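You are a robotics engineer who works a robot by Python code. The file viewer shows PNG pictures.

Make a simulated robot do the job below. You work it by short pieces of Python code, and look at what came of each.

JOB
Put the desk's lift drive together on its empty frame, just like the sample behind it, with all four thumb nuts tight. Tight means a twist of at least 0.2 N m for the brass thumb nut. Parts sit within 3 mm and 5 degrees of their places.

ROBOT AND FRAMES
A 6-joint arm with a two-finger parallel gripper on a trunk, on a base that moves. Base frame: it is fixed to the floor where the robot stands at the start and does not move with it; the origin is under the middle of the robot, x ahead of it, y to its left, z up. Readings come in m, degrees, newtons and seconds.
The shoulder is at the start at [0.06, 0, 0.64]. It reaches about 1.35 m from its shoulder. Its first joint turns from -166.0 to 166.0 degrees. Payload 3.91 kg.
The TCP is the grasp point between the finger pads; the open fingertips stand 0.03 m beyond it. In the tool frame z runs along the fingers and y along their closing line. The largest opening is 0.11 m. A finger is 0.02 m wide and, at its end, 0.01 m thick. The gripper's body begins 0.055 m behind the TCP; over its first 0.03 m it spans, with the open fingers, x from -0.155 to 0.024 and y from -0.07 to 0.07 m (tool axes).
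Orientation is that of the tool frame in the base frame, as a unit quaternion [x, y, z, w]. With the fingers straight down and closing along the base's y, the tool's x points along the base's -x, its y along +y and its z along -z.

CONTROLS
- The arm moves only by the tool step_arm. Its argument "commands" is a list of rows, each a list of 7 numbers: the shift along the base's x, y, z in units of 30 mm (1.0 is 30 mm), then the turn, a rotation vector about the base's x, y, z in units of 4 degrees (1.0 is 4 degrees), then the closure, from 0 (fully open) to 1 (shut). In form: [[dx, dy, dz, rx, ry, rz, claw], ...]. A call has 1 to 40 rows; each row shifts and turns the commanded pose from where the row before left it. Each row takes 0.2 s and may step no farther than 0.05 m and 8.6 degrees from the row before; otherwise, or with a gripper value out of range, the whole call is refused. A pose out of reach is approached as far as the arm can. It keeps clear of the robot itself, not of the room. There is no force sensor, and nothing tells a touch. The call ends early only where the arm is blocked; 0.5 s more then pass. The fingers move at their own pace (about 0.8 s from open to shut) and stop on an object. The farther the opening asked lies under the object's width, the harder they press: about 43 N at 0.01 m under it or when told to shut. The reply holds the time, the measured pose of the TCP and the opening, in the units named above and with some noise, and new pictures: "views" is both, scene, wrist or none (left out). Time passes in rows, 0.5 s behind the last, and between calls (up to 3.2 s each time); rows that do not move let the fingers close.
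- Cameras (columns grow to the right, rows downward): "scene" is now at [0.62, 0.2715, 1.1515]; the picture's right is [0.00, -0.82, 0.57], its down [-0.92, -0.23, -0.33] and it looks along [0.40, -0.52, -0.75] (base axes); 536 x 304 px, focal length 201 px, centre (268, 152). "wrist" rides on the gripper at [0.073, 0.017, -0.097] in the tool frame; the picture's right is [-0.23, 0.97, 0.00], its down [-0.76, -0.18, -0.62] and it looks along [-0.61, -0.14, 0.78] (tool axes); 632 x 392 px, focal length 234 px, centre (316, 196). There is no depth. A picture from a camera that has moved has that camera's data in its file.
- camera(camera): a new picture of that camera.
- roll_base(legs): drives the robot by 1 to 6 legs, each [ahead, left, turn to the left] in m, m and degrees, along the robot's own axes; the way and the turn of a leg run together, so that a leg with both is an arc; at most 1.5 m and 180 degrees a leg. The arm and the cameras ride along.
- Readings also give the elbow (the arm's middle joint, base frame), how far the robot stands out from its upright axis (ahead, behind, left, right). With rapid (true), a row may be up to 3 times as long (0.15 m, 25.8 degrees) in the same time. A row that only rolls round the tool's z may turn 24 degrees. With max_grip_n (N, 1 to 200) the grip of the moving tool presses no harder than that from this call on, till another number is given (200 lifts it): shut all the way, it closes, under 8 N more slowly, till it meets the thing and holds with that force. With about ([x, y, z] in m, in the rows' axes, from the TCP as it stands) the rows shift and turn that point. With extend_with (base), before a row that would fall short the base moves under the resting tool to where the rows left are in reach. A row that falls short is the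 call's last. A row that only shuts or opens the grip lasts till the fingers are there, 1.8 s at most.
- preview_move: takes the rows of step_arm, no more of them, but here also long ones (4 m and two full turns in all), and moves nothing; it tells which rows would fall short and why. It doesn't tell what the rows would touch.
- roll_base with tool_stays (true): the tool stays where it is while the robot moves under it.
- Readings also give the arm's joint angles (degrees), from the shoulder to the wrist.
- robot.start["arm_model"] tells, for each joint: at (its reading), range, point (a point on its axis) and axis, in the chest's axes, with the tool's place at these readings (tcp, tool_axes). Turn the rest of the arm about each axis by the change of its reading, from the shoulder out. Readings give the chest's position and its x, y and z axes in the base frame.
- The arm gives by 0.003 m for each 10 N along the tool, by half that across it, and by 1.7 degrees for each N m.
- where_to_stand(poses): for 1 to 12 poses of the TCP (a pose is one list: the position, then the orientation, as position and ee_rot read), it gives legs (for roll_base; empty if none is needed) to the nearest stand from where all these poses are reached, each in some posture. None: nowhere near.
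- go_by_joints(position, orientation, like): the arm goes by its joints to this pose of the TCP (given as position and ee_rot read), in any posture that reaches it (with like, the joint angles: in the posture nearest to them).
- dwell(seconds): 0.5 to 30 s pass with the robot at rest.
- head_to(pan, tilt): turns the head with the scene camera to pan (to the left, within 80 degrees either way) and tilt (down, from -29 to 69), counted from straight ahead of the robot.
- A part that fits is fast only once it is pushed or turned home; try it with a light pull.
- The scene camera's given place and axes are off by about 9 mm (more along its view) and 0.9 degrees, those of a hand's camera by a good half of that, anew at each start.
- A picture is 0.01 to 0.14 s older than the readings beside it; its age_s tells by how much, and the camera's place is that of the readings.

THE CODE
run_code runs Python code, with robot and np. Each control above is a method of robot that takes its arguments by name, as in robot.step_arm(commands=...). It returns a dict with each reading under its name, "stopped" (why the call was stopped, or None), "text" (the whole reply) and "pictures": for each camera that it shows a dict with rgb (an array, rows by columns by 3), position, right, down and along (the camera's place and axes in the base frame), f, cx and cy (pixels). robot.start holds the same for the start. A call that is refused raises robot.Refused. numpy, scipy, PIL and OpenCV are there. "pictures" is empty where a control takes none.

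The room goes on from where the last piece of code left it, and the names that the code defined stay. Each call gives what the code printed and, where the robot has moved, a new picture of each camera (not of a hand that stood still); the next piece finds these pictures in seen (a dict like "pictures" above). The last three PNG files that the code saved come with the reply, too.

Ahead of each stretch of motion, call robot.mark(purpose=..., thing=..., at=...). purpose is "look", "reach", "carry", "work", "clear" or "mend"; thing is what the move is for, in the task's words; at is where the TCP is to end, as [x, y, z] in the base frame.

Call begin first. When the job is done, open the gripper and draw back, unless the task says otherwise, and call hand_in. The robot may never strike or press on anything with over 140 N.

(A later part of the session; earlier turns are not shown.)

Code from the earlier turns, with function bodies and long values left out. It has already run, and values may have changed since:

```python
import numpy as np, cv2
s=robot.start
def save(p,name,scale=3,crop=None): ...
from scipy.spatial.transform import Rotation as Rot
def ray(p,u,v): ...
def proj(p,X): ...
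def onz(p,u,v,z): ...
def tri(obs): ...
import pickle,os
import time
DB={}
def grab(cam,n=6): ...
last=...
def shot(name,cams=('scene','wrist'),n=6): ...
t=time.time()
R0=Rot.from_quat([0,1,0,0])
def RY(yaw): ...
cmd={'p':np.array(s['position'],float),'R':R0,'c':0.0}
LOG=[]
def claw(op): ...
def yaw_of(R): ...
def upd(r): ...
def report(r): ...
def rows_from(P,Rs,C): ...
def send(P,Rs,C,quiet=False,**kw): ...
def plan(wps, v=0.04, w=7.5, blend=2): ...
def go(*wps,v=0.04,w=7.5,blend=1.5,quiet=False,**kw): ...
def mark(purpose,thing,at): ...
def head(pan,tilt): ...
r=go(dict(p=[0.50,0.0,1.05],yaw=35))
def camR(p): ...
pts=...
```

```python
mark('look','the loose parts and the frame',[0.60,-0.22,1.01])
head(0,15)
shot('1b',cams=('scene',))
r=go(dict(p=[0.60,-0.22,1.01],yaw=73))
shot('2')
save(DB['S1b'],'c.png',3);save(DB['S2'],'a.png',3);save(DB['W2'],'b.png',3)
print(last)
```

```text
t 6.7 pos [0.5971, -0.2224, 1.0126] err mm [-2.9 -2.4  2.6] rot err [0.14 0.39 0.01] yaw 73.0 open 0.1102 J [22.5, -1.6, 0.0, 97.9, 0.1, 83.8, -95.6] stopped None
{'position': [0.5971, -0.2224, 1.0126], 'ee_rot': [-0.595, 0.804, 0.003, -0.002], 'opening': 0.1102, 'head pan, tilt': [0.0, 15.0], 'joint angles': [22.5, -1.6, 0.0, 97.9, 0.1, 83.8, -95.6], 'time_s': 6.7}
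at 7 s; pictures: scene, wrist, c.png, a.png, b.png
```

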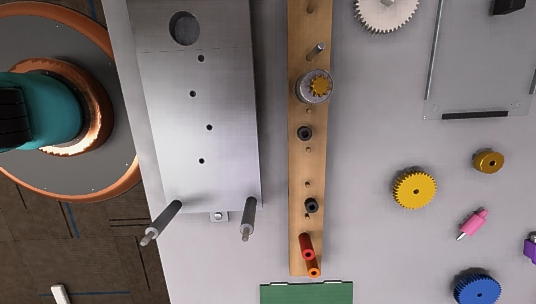

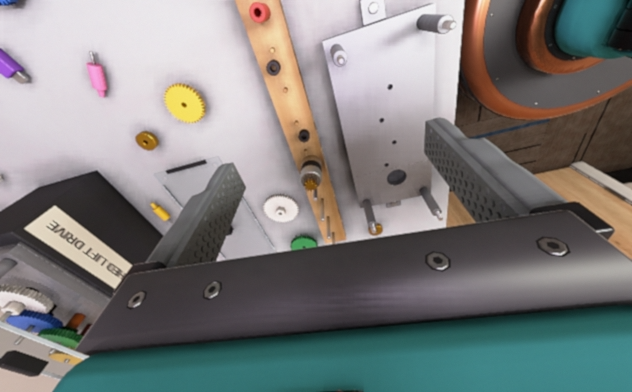

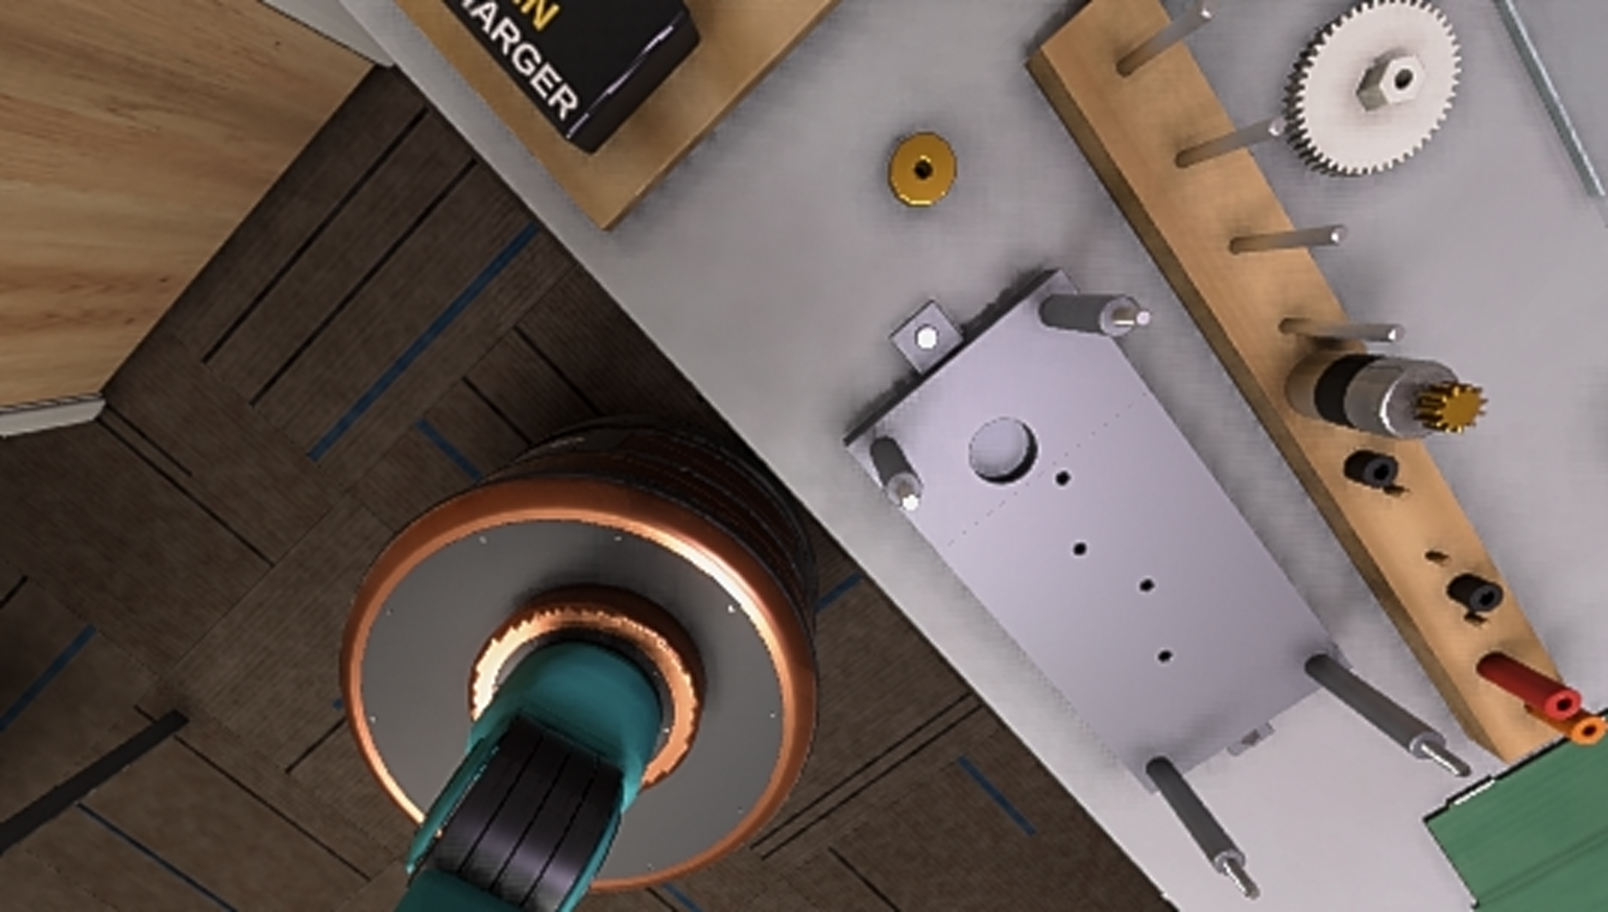

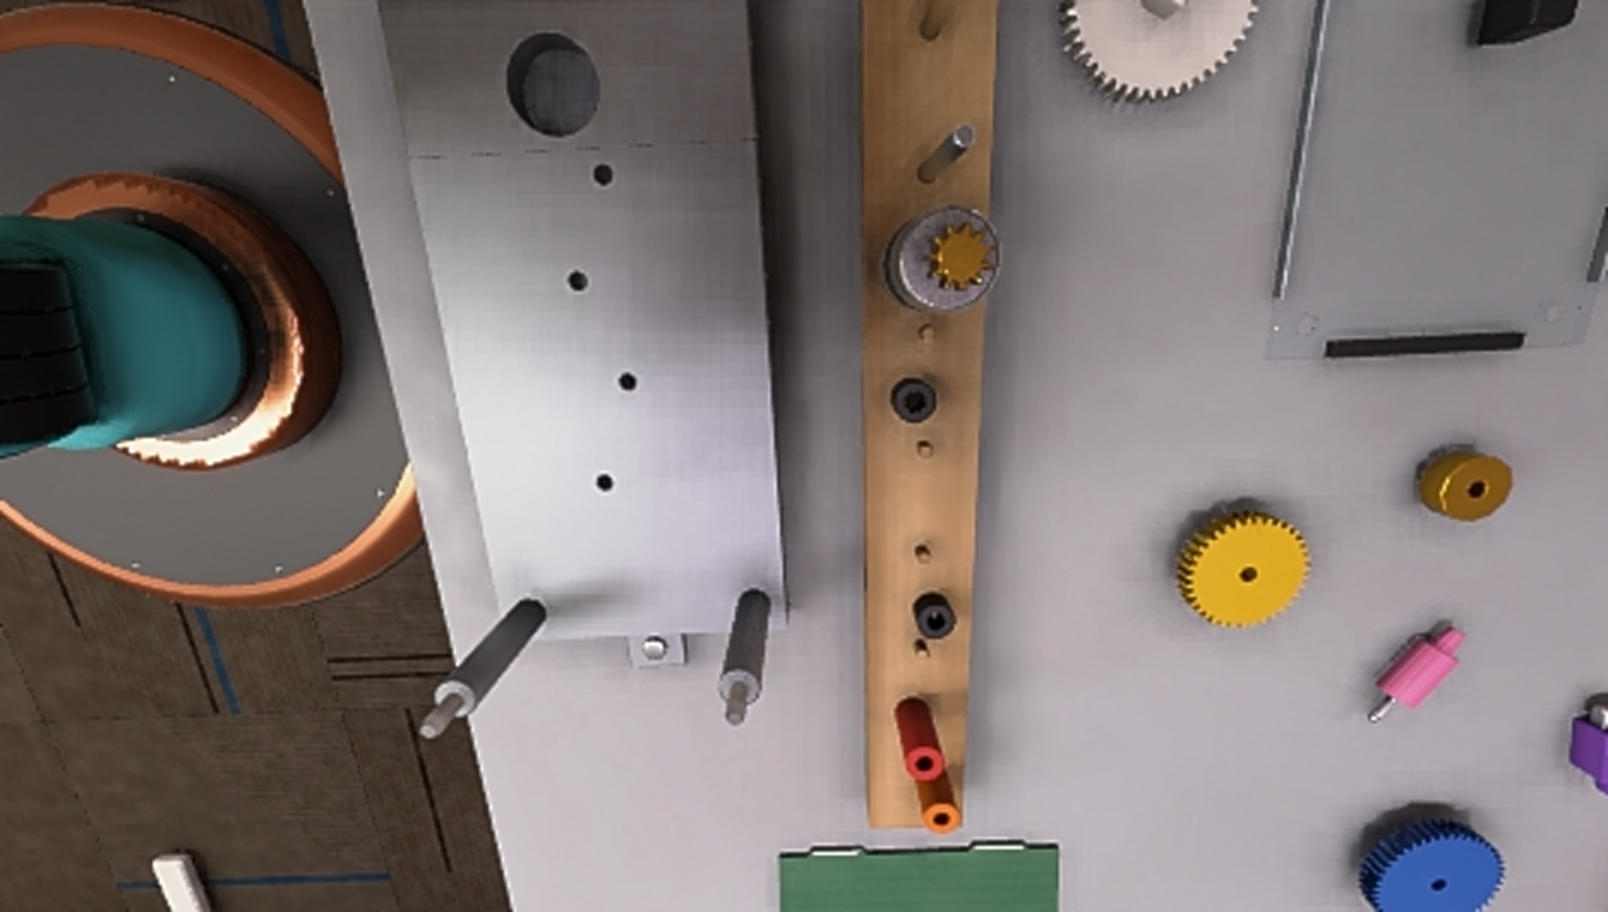

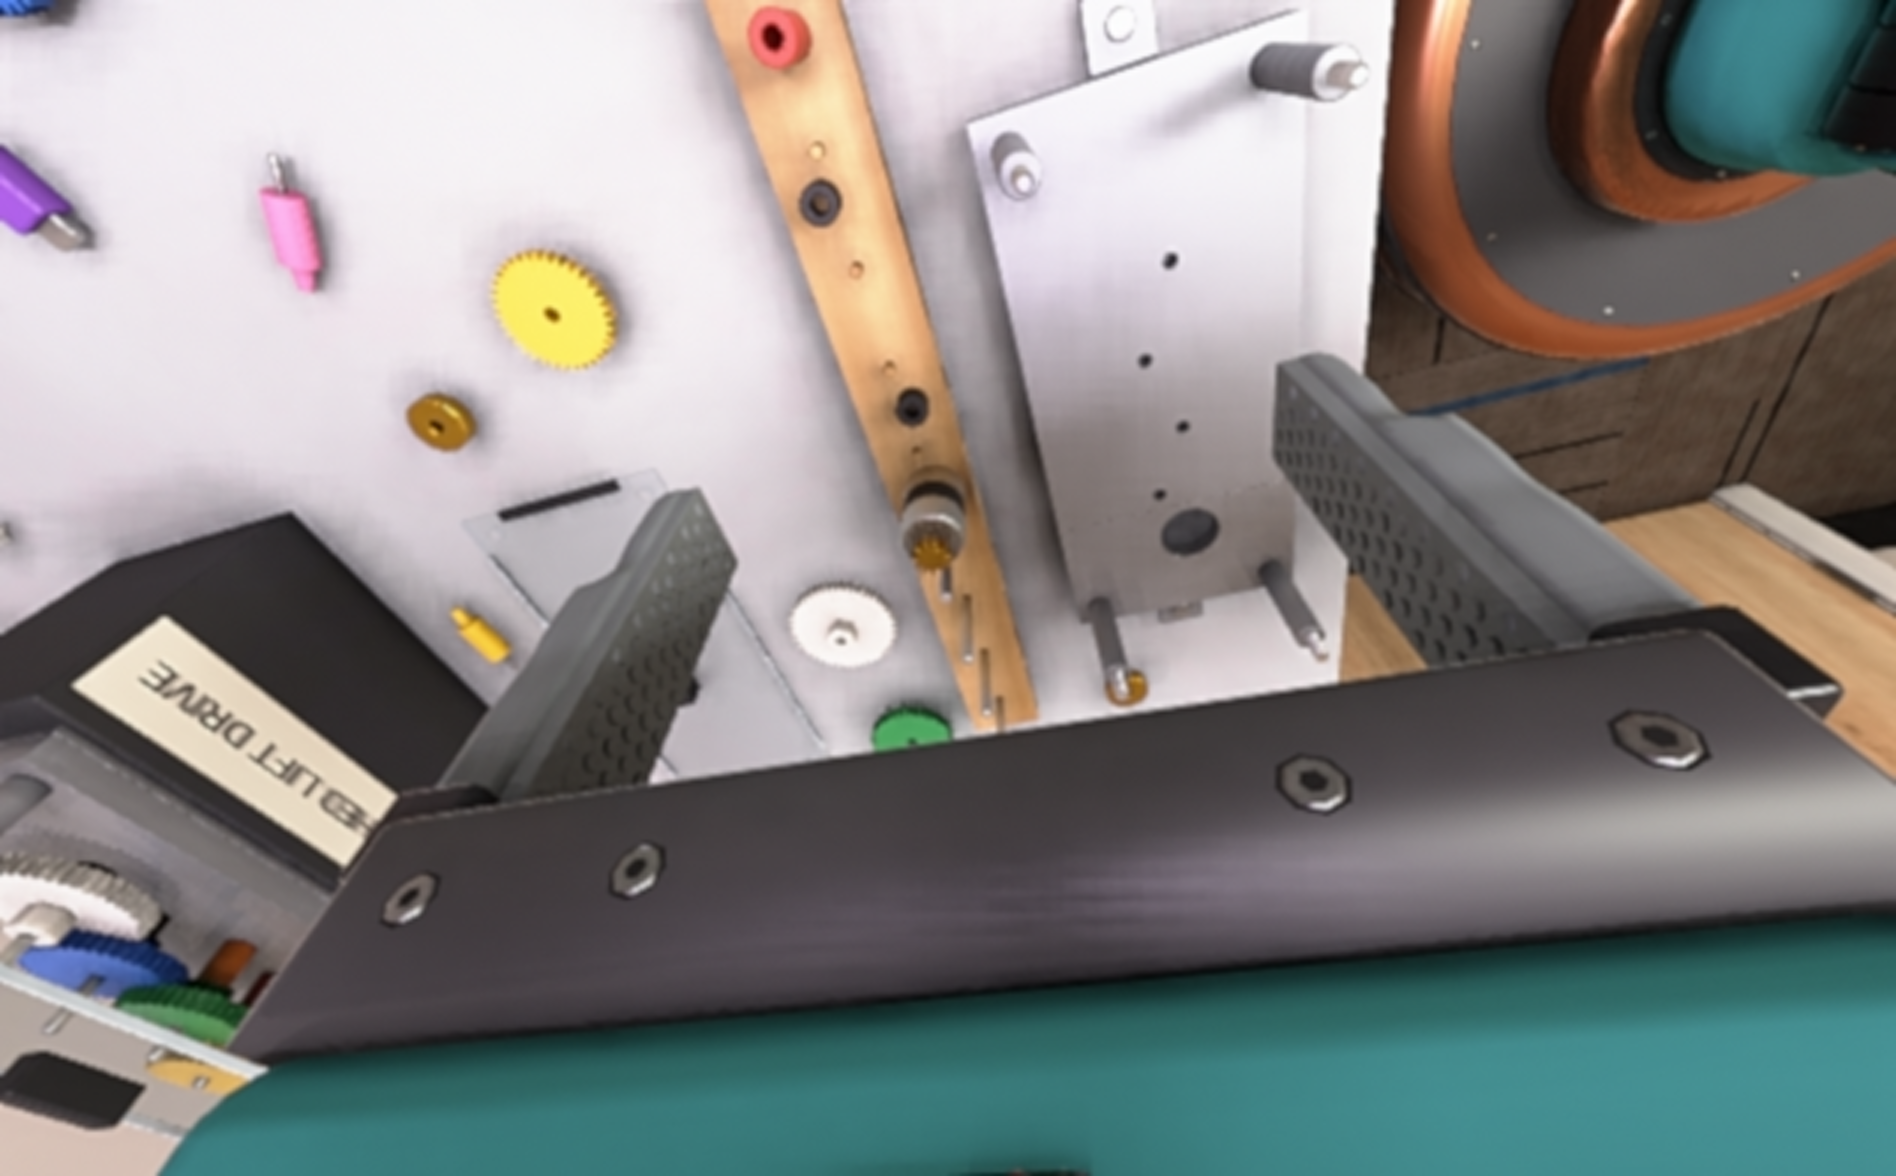

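```python
mark('look','the sample',[0.60,-0.22,1.01])
r=head(-72,0);print(r['text']);report(r)
shot('2b')
for n in ['S2','W2','S2b','W2b']: print(n,DB[n]['position'],DB[n]['along'],DB[n]['age_s'])
save(DB['S2b'],'a.png',3)
d=np.abs(DB['W2']['img']-DB['W2b']['img']).mean(2); print(d.mean())
g=lambda p:cv2.cvtColor(p['img'],cv2.COLOR_RGB2GRAY)
print(cv2.phaseCorrelate(g(DB['W2'])[0:150,100:450].astype(np.float64),g(DB['W2b'])[0:150,100:450].astype(np.float64)))
```

```text
time_s: 8.6
position: [0.5976, -0.2227, 1.0124]
ee_rot: [-0.595, 0.804, 0.001, -0.002]
opening: 0.1102
joint angles: [22.5, -1.5, 0.0, 97.9, 0.0, 83.7, -95.4]
elbow: [0.0874, -0.0125, 1.2342]
robot x, y, heading: [-0.002, -0.0008, 0.1]
stands out: [0.722, 0.305, 0.305, 0.315]
chest position: [0.0625, 0.0004, 0.6399]
chest axes: [[1.0, 0.0, -0.0028], [0.0, 1.0, 0.0007], [0.0028, -0.0007, 1.0]]
head pan, tilt: [-71.9, 0.0]
t 8.6 pos [0.5976, -0.2227, 1.0124] err mm [-2.4 -2.7  2.4] rot err [-0.04  0.25  0.01] yaw 73.0 open 0.1102 J [22.5, -1.5, 0.0, 97.9, 0.0, 83.7, -95.4] stopped None
S2 [ 0.6214 -0.1433  1.0363] [-0.0799 -0.2447 -0.9663] 0.027
W2 [ 0.5607 -0.286   1.1082] [ 0.3088  0.54   -0.783 ] 0.051
S2b [ 0.7237 -0.1461  1.1095] [ 0.9075 -0.279  -0.3141] 0.039
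W2b [ 0.5602 -0.2862  1.1087] [ 0.3096  0.5394 -0.783 ] 0.03
2.7689505
((0.6522065779769264, 0.3495209862662989), 1.0452073894800005)
at 9 s; pictures: scene, wrist, a.png
```

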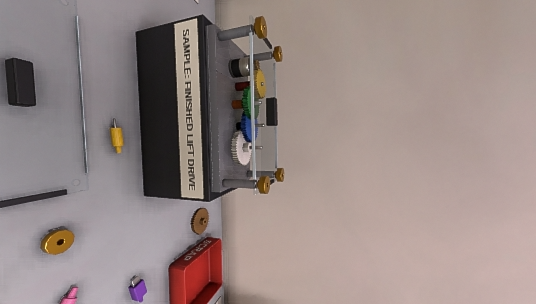

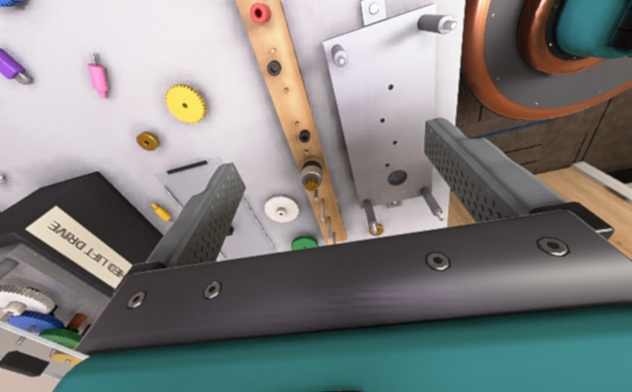

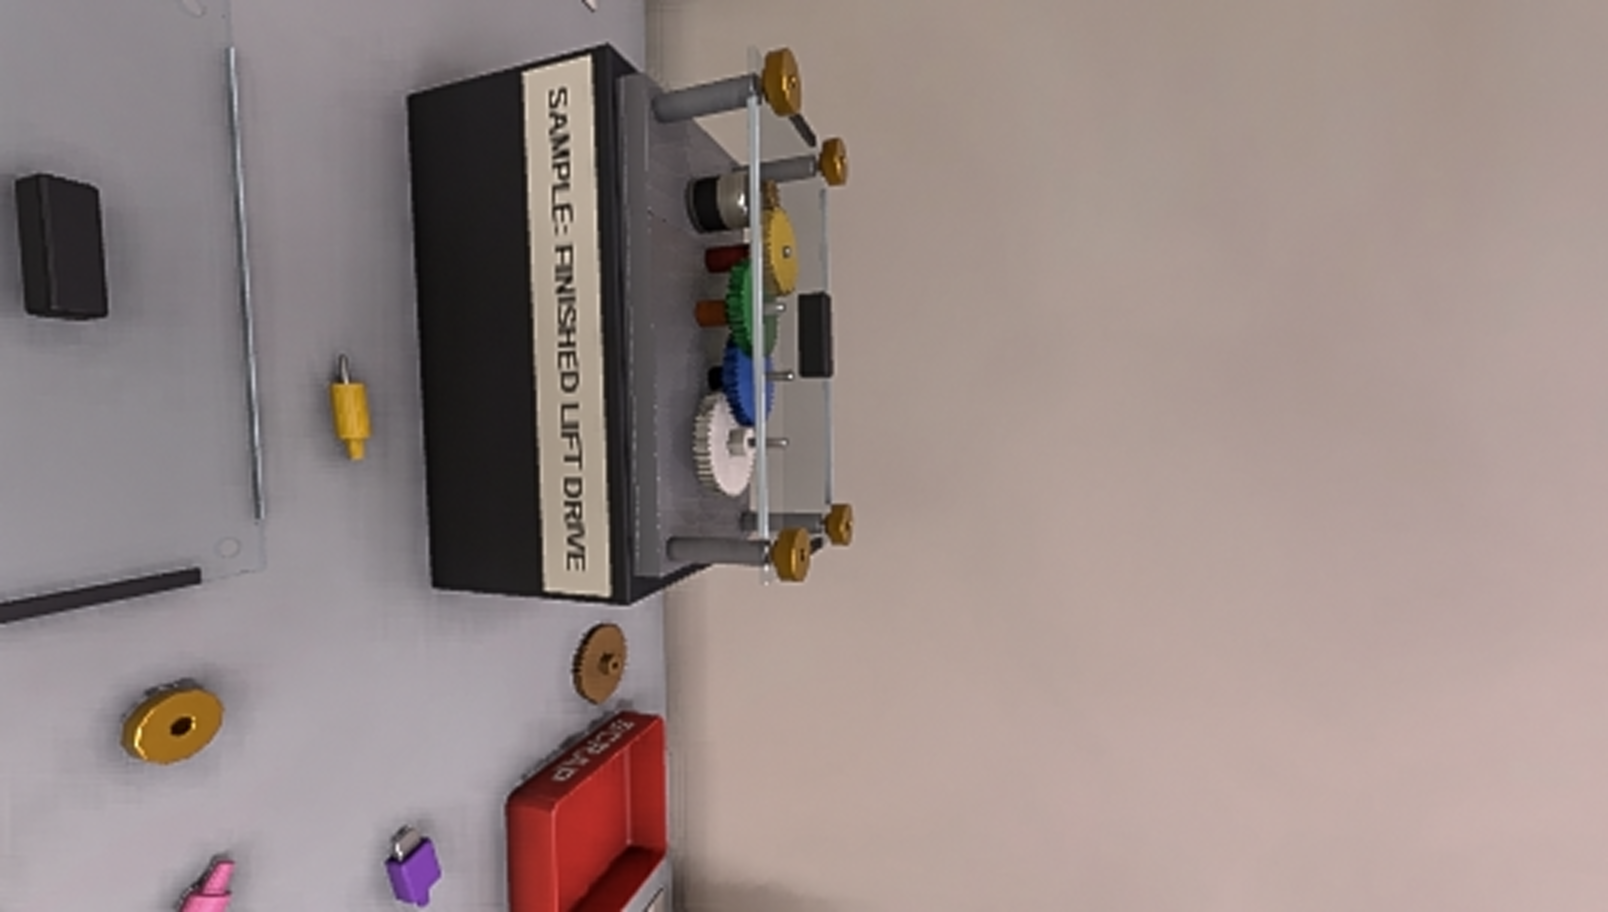

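```python
for n in ['S0','S1','S1b','S2','S2b']:
    p=DB[n];R=Rot.from_quat(p['q']).as_matrix()
    print(n,p['tcp'],p['head'],(R.T@(p['position']-p['tcp'])).round(4),(R.T@p['along']).round(3),(R.T@p['down']).round(3))
def headR(pan,tilt):
    # camera axes (right,down,along) in the tool frame
    B=np.array([[0,1,0],[-1,0,0],[0,0,1.]])
    return Rot.from_euler('x',-pan,degrees=True).as_matrix()@Rot.from_euler('y',tilt,degrees=True).as_matrix()@B
A=[];b=[]
for n in ['S0','S1','S1b','S2','S2b']:
    p=DB[n];R=Rot.from_quat(p['q']).as_matrix();H=headR(*p['head'])
    print(Rot.from_matrix(H.T@R.T@camR(p)).as_rotvec(degrees=True).round(2))
    A.append(np.c_[np.eye(3),H]);b.append(R.T@(p['position']-p['tcp']))
x,res,rk,sv=np.linalg.lstsq(np.vstack(A),np.concatenate(b),rcond=None);print(x.round(4),(np.vstack(A)@x-np.concatenate(b)).round(4))
HP,HC=x[:3],x[3:]
print(robot.preview_move(commands=[[6,0,-2,0,0,0,0]])['text'])
```

```text
S0 [0.4714 0.3191 1.0905] [-34.6, -23.3] [-0.1485 -0.0477 -0.0612] [-0.398 -0.521  0.755] [ 0.917 -0.225  0.328]
S1 [5.0000e-01 3.0000e-04 1.0502e+00] [-34.6, -23.3] [-0.148  -0.0474 -0.0602] [-0.398 -0.523  0.754] [ 0.917 -0.227  0.327]
S1b [5.0000e-01 4.0000e-04 1.0503e+00] [0.0, 15.0] [-0.0818  0.0005 -0.0237] [ 0.258 -0.002  0.966] [ 0.966 -0.001 -0.258]
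S2 [ 0.5971 -0.2224  1.0126] [0.0, 15.0] [-0.0828  0.     -0.0237] [ 0.258 -0.002  0.966] [ 0.966  0.    -0.258]
S2b [ 0.5976 -0.2227  1.0124] [-71.9, 0.0] [-0.1099 -0.0978 -0.0977] [ 0.001 -0.951  0.31 ] [1.    0.002 0.002]
[0.15 0.01 0.04]
[ 0.15  0.13 -0.08]
[ 0.07  0.1  -0.05]
[0.07 0.12 0.02]
[-0.05  0.02  0.16]
[-8.310e-02 -1.000e-04 -1.300e-01 -3.000e-04 -2.670e-02  1.029e-01] [ 0.0002  0.0002  0.0005 -0.0003 -0.0001 -0.0005 -0.0005 -0.0003 -0.
  0.0005  0.0002 -0.      0.0001  0.      0.    ]
every row is in reach
at 9 s; pictures: scene, wrist
```

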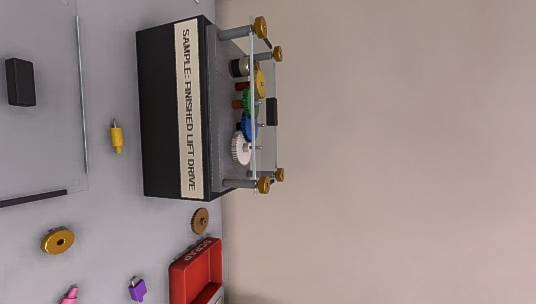

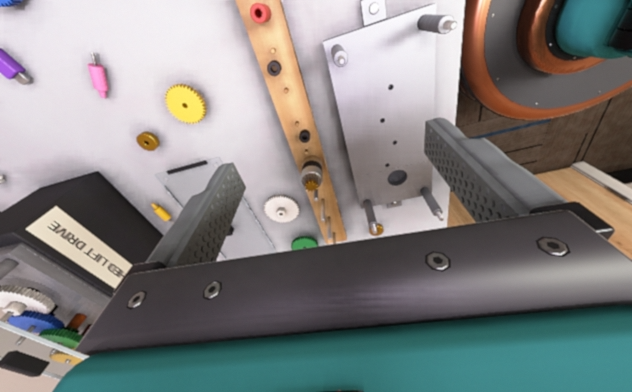

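```python
mark('look','the sample',[0.77,-0.205,0.887])
r=go(dict(p=[0.73,-0.21,0.96],op=0.07),dict(p=[0.77,-0.205,0.887],op=0.05),v=0.035)
shot('3')
im=np.rot90(DB['S3']['rgb'],1)
save(im[130:400],'a.png',6);save(DB['W3'],'b.png',3)
```

```text
t 10.7 pos [0.7681, -0.2077, 0.8864] err mm [-1.9 -2.7 -0.6] rot err [-0.16  0.02 -0.31] yaw 72.7 open 0.0499 J [16.3, 14.7, 0.0, 91.3, -0.1, 73.8, -89.1] stopped None
at 11 s; pictures: scene, wrist, a.png, b.png
```

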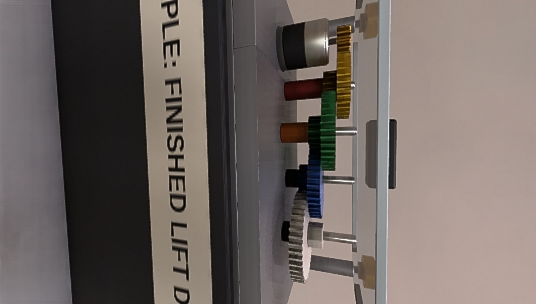

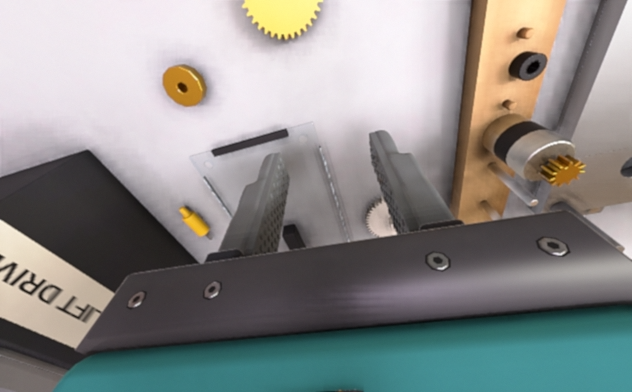

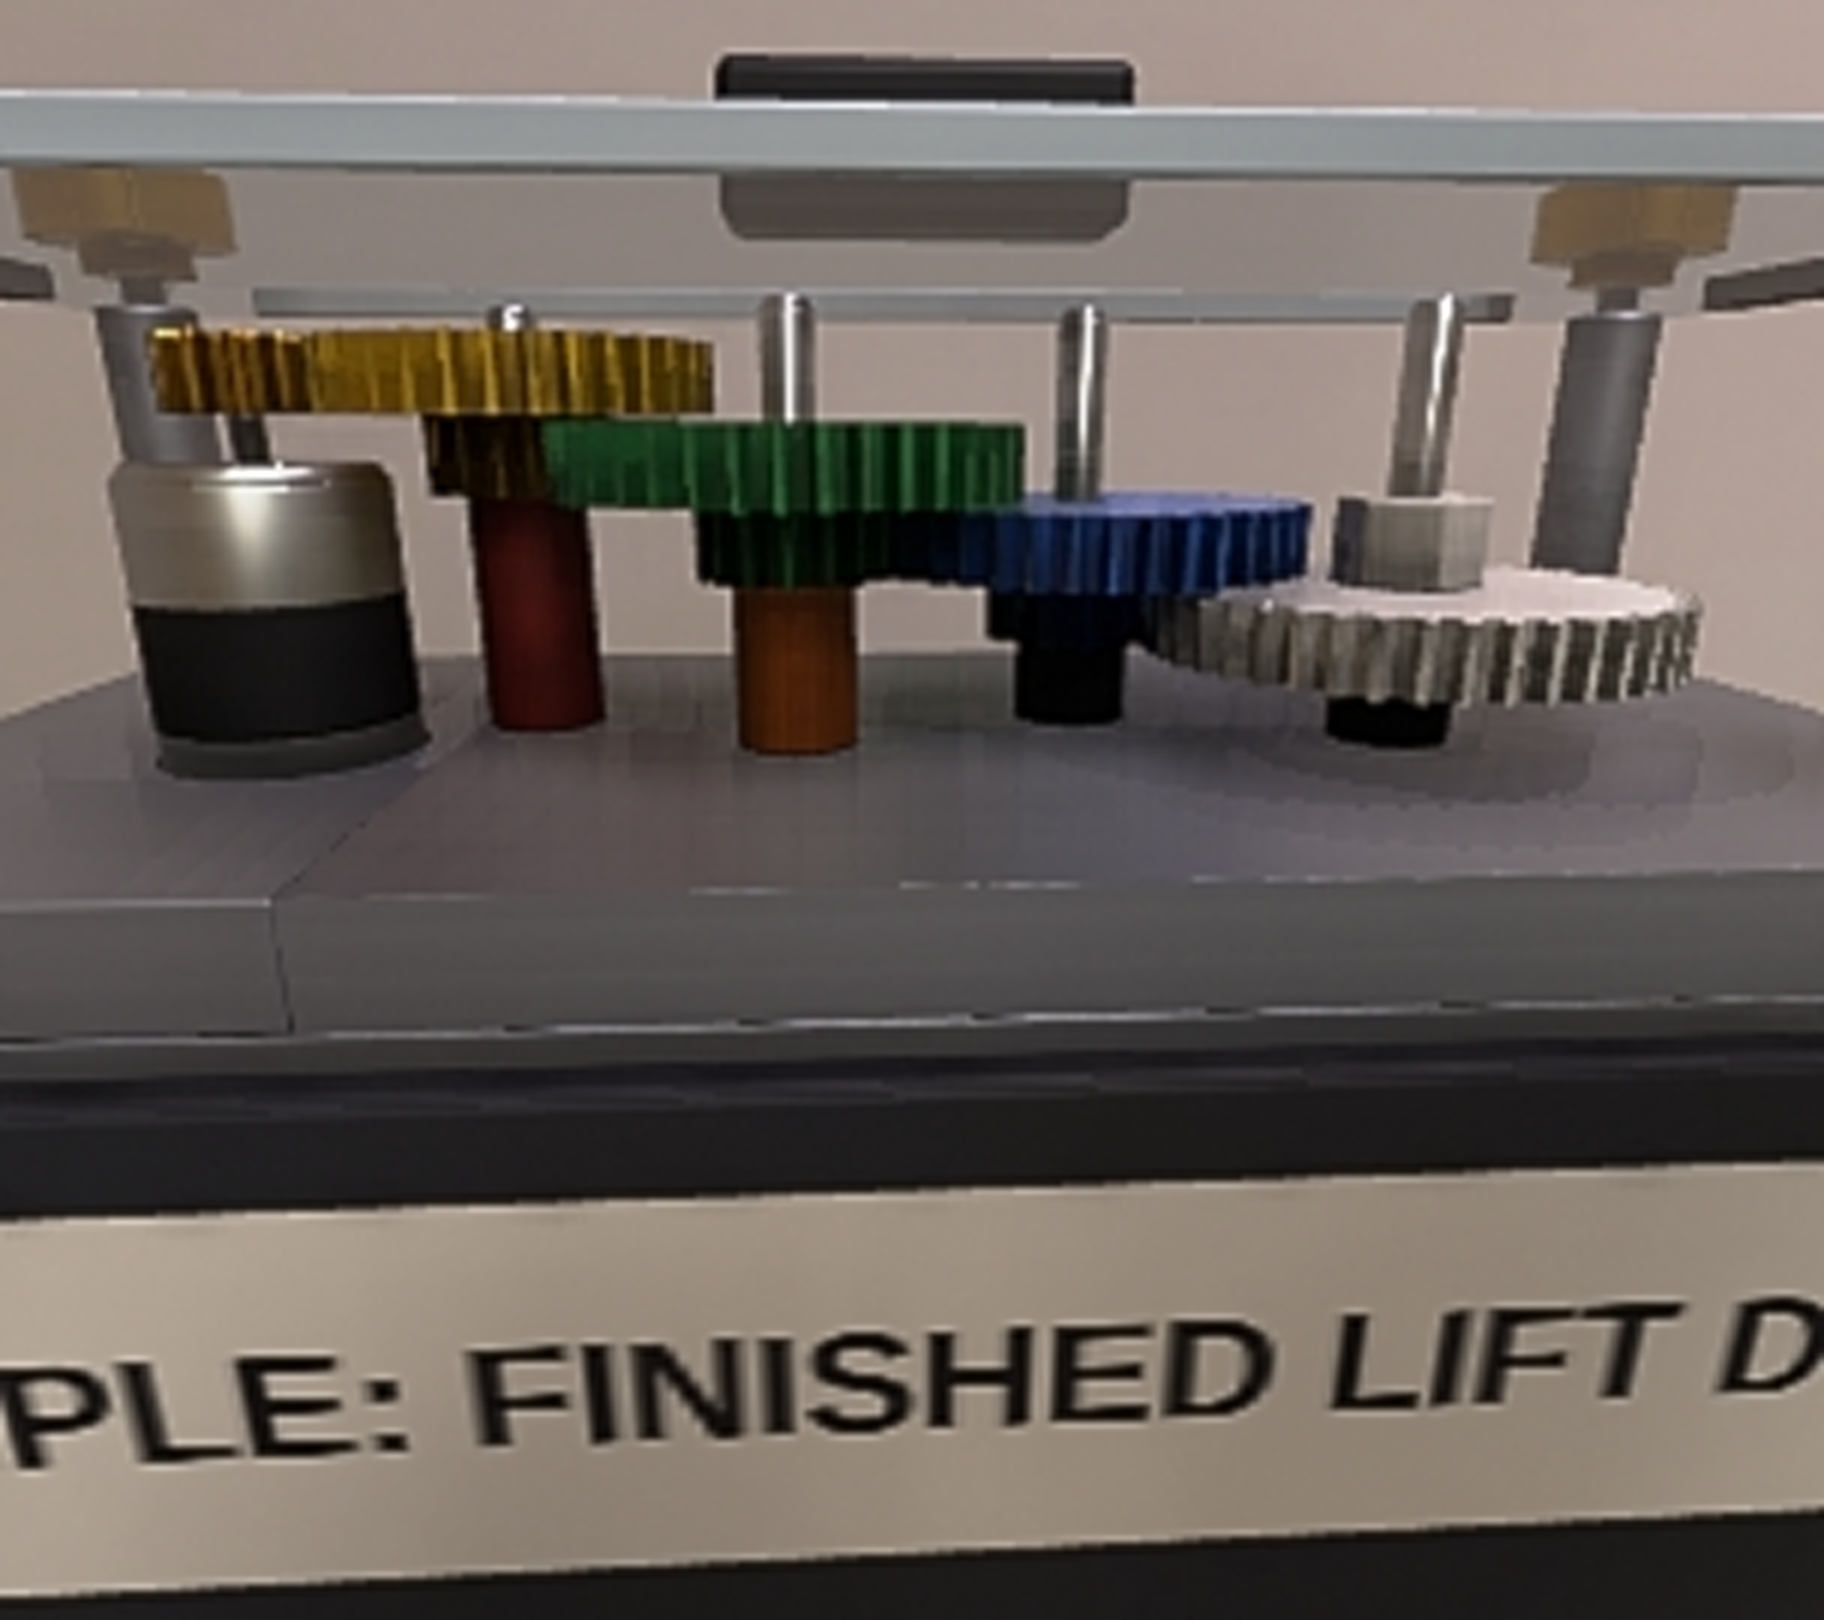

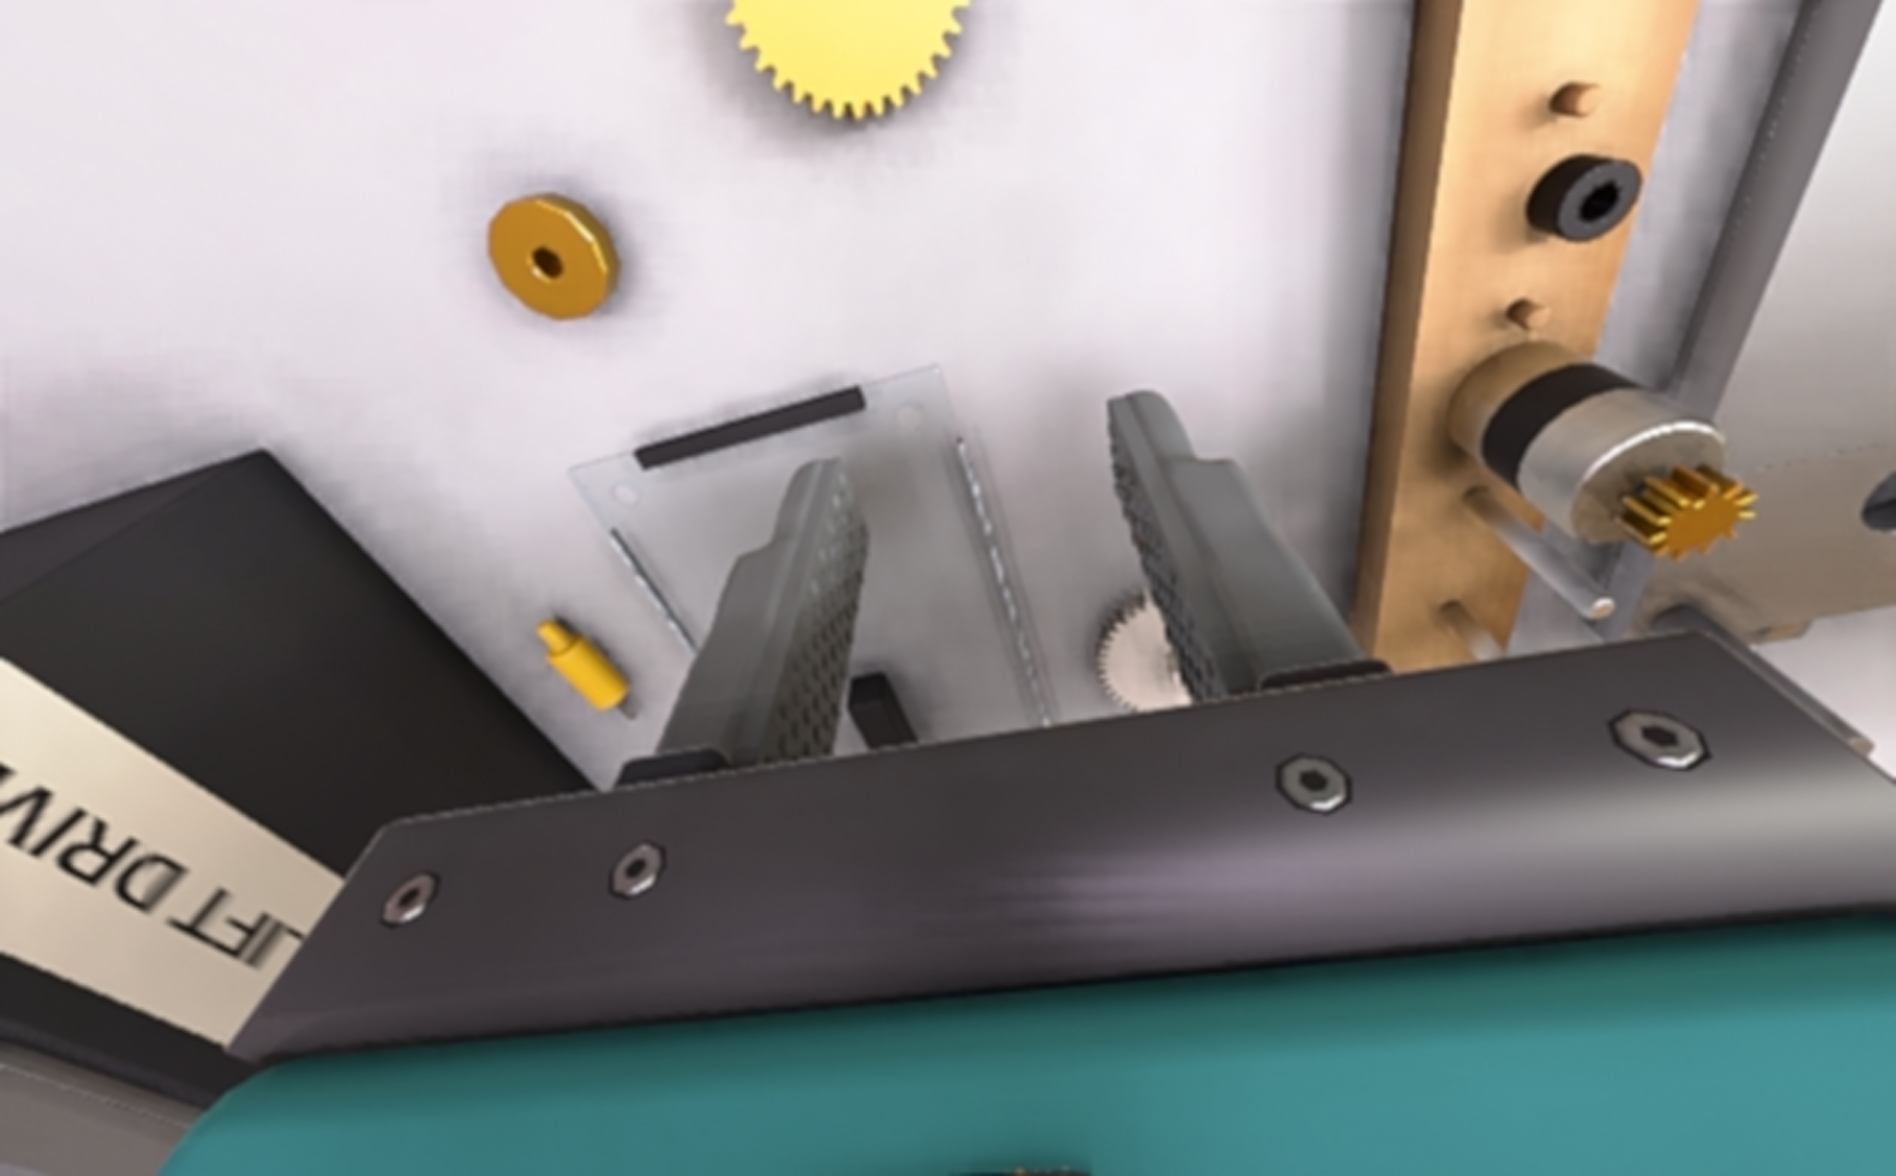

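```python
mark('look','the grasp point',[0.77,-0.205,0.887])
r=head(0,36);report(r)
shot('3b')
save(DB['S3b'],'a.png',3)
pickle.dump(DB,open('db.pkl','wb'))
for n in ['S3','W3','S3b','W3b']: print(n,DB[n]['position'],DB[n]['along'],DB[n]['age_s'])
```

```text
t 12.4 pos [0.7681, -0.2078, 0.8864] err mm [-1.9 -2.8 -0.6] rot err [-0.09 -0.07 -0.31] yaw 72.7 open 0.0499 J [16.3, 14.7, 0.0, 91.3, -0.1, 73.8, -89.1] stopped None
S3 [ 0.8945 -0.1311  0.9851] [ 0.9083 -0.2816 -0.3093] 0.023
W3 [ 0.7302 -0.2718  0.9836] [ 0.3136  0.5357 -0.784 ] 0.047
S3b [ 0.8019 -0.1614  0.9176] [-0.0039 -0.5363 -0.844 ] 0.048
W3b [ 0.7302 -0.2719  0.9836] [ 0.3139  0.5359 -0.7838] 0.039
at 12 s; pictures: scene, wrist, a.png
```

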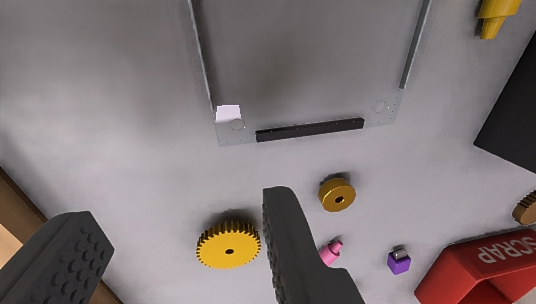

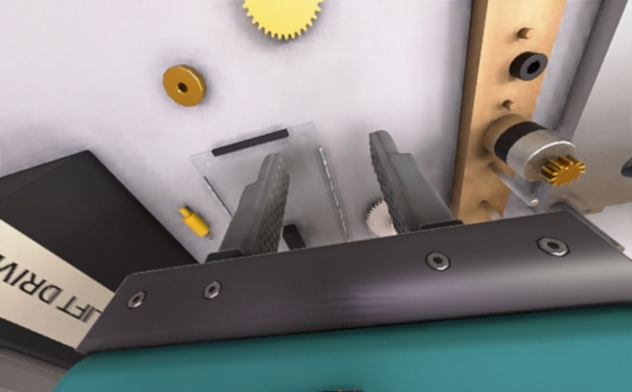

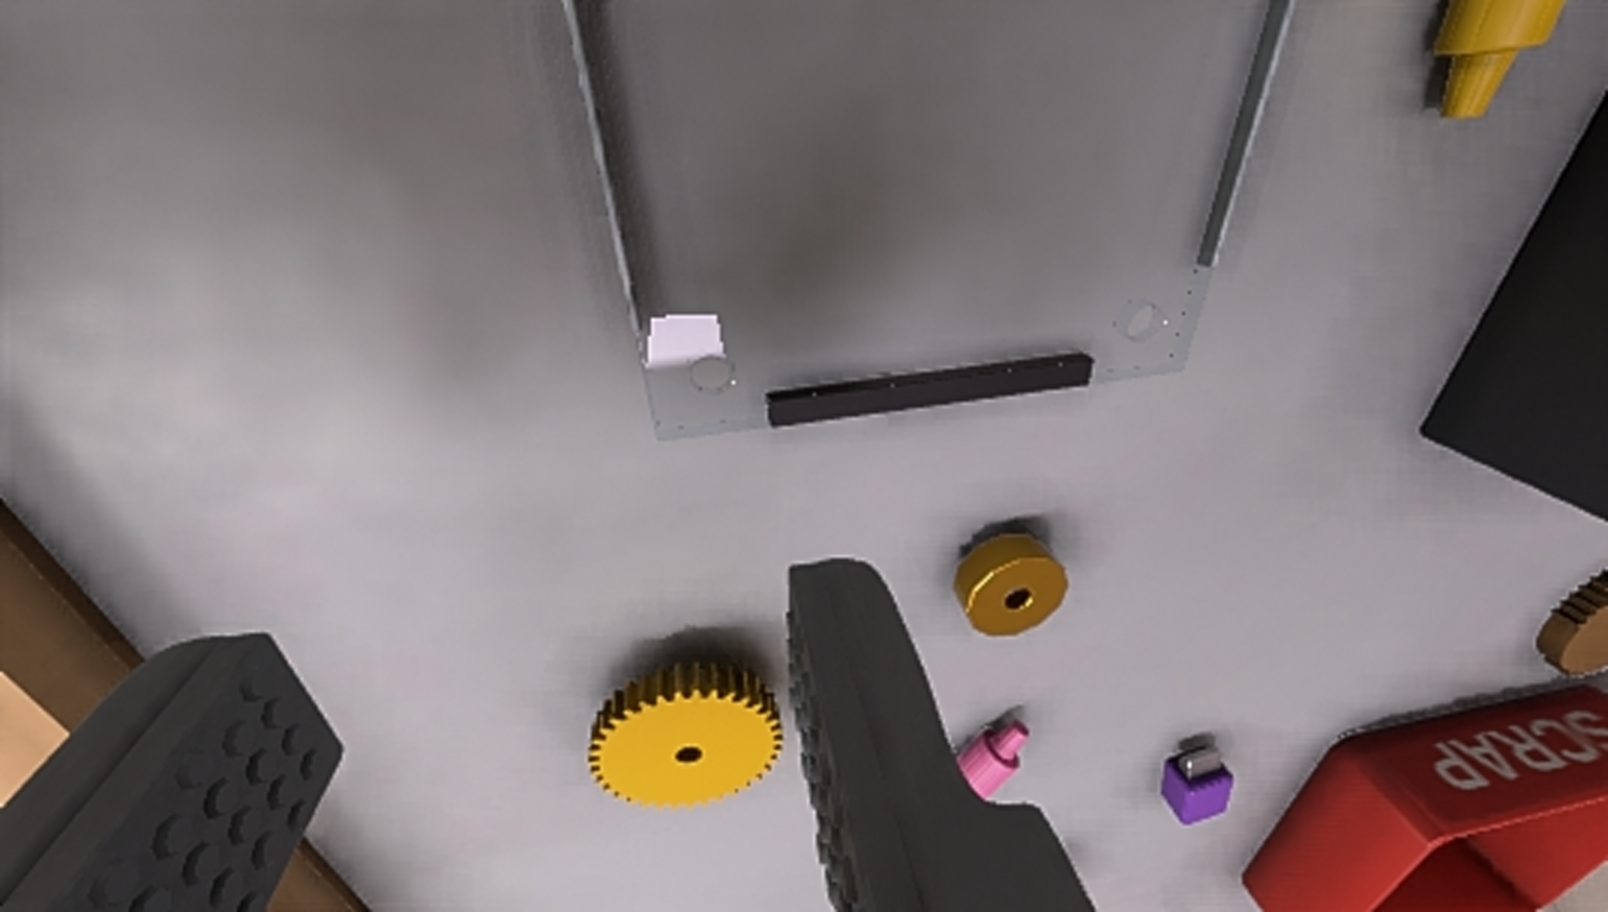

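```python
print(r['text']); print(r.keys())
```

```text
time_s: 12.4
position: [0.7681, -0.2078, 0.8864]
ee_rot: [-0.593, 0.806, -0.001, 0.0]
opening: 0.0499
joint angles: [16.3, 14.7, 0.0, 91.3, -0.1, 73.8, -89.1]
elbow: [0.2476, -0.0534, 1.2005]
robot x, y, heading: [-0.002, -0.0008, 0.1]
stands out: [0.841, 0.305, 0.305, 0.305]
chest position: [0.0616, 0.0006, 0.6402]
chest axes: [[1.0, 0.0, -0.0041], [0.0, 1.0, 0.0009], [0.0041, -0.0009, 1.0]]
head pan, tilt: [-10.3, 30.8]
cut short: leg 1
dict_keys(['stopped', 'text', 'time_s', 'position', 'ee_rot', 'opening', 'joint angles', 'elbow', 'robot x, y, heading', 'stands out', 'chest position', 'chest axes', 'head pan, tilt', 'cut short', 'pictures'])
at 12 s; pictures: none, as the robot has not moved
```

```python
mark('look','the grasp point',[0.77,-0.205,0.887])
r=head(0,26);print(r['text'])
shot('3c')
save(DB['S3c'],'a.png',3)
pickle.dump(DB,open('db.pkl','wb'))
```

```text
time_s: 13.5
position: [0.7681, -0.2078, 0.8864]
ee_rot: [-0.593, 0.806, -0.001, 0.0]
opening: 0.0499
joint angles: [16.3, 14.7, 0.0, 91.3, -0.1, 73.8, -89.1]
elbow: [0.2476, -0.0534, 1.2005]
robot x, y, heading: [-0.002, -0.0008, 0.1]
stands out: [0.834, 0.305, 0.305, 0.305]
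chest position: [0.0616, 0.0006, 0.6402]
chest axes: [[1.0, 0.0, -0.0041], [0.0, 1.0, 0.0009], [0.0041, -0.0009, 1.0]]
head pan, tilt: [0.1, 26.1]
at 14 s; pictures: scene, wrist, a.png
```

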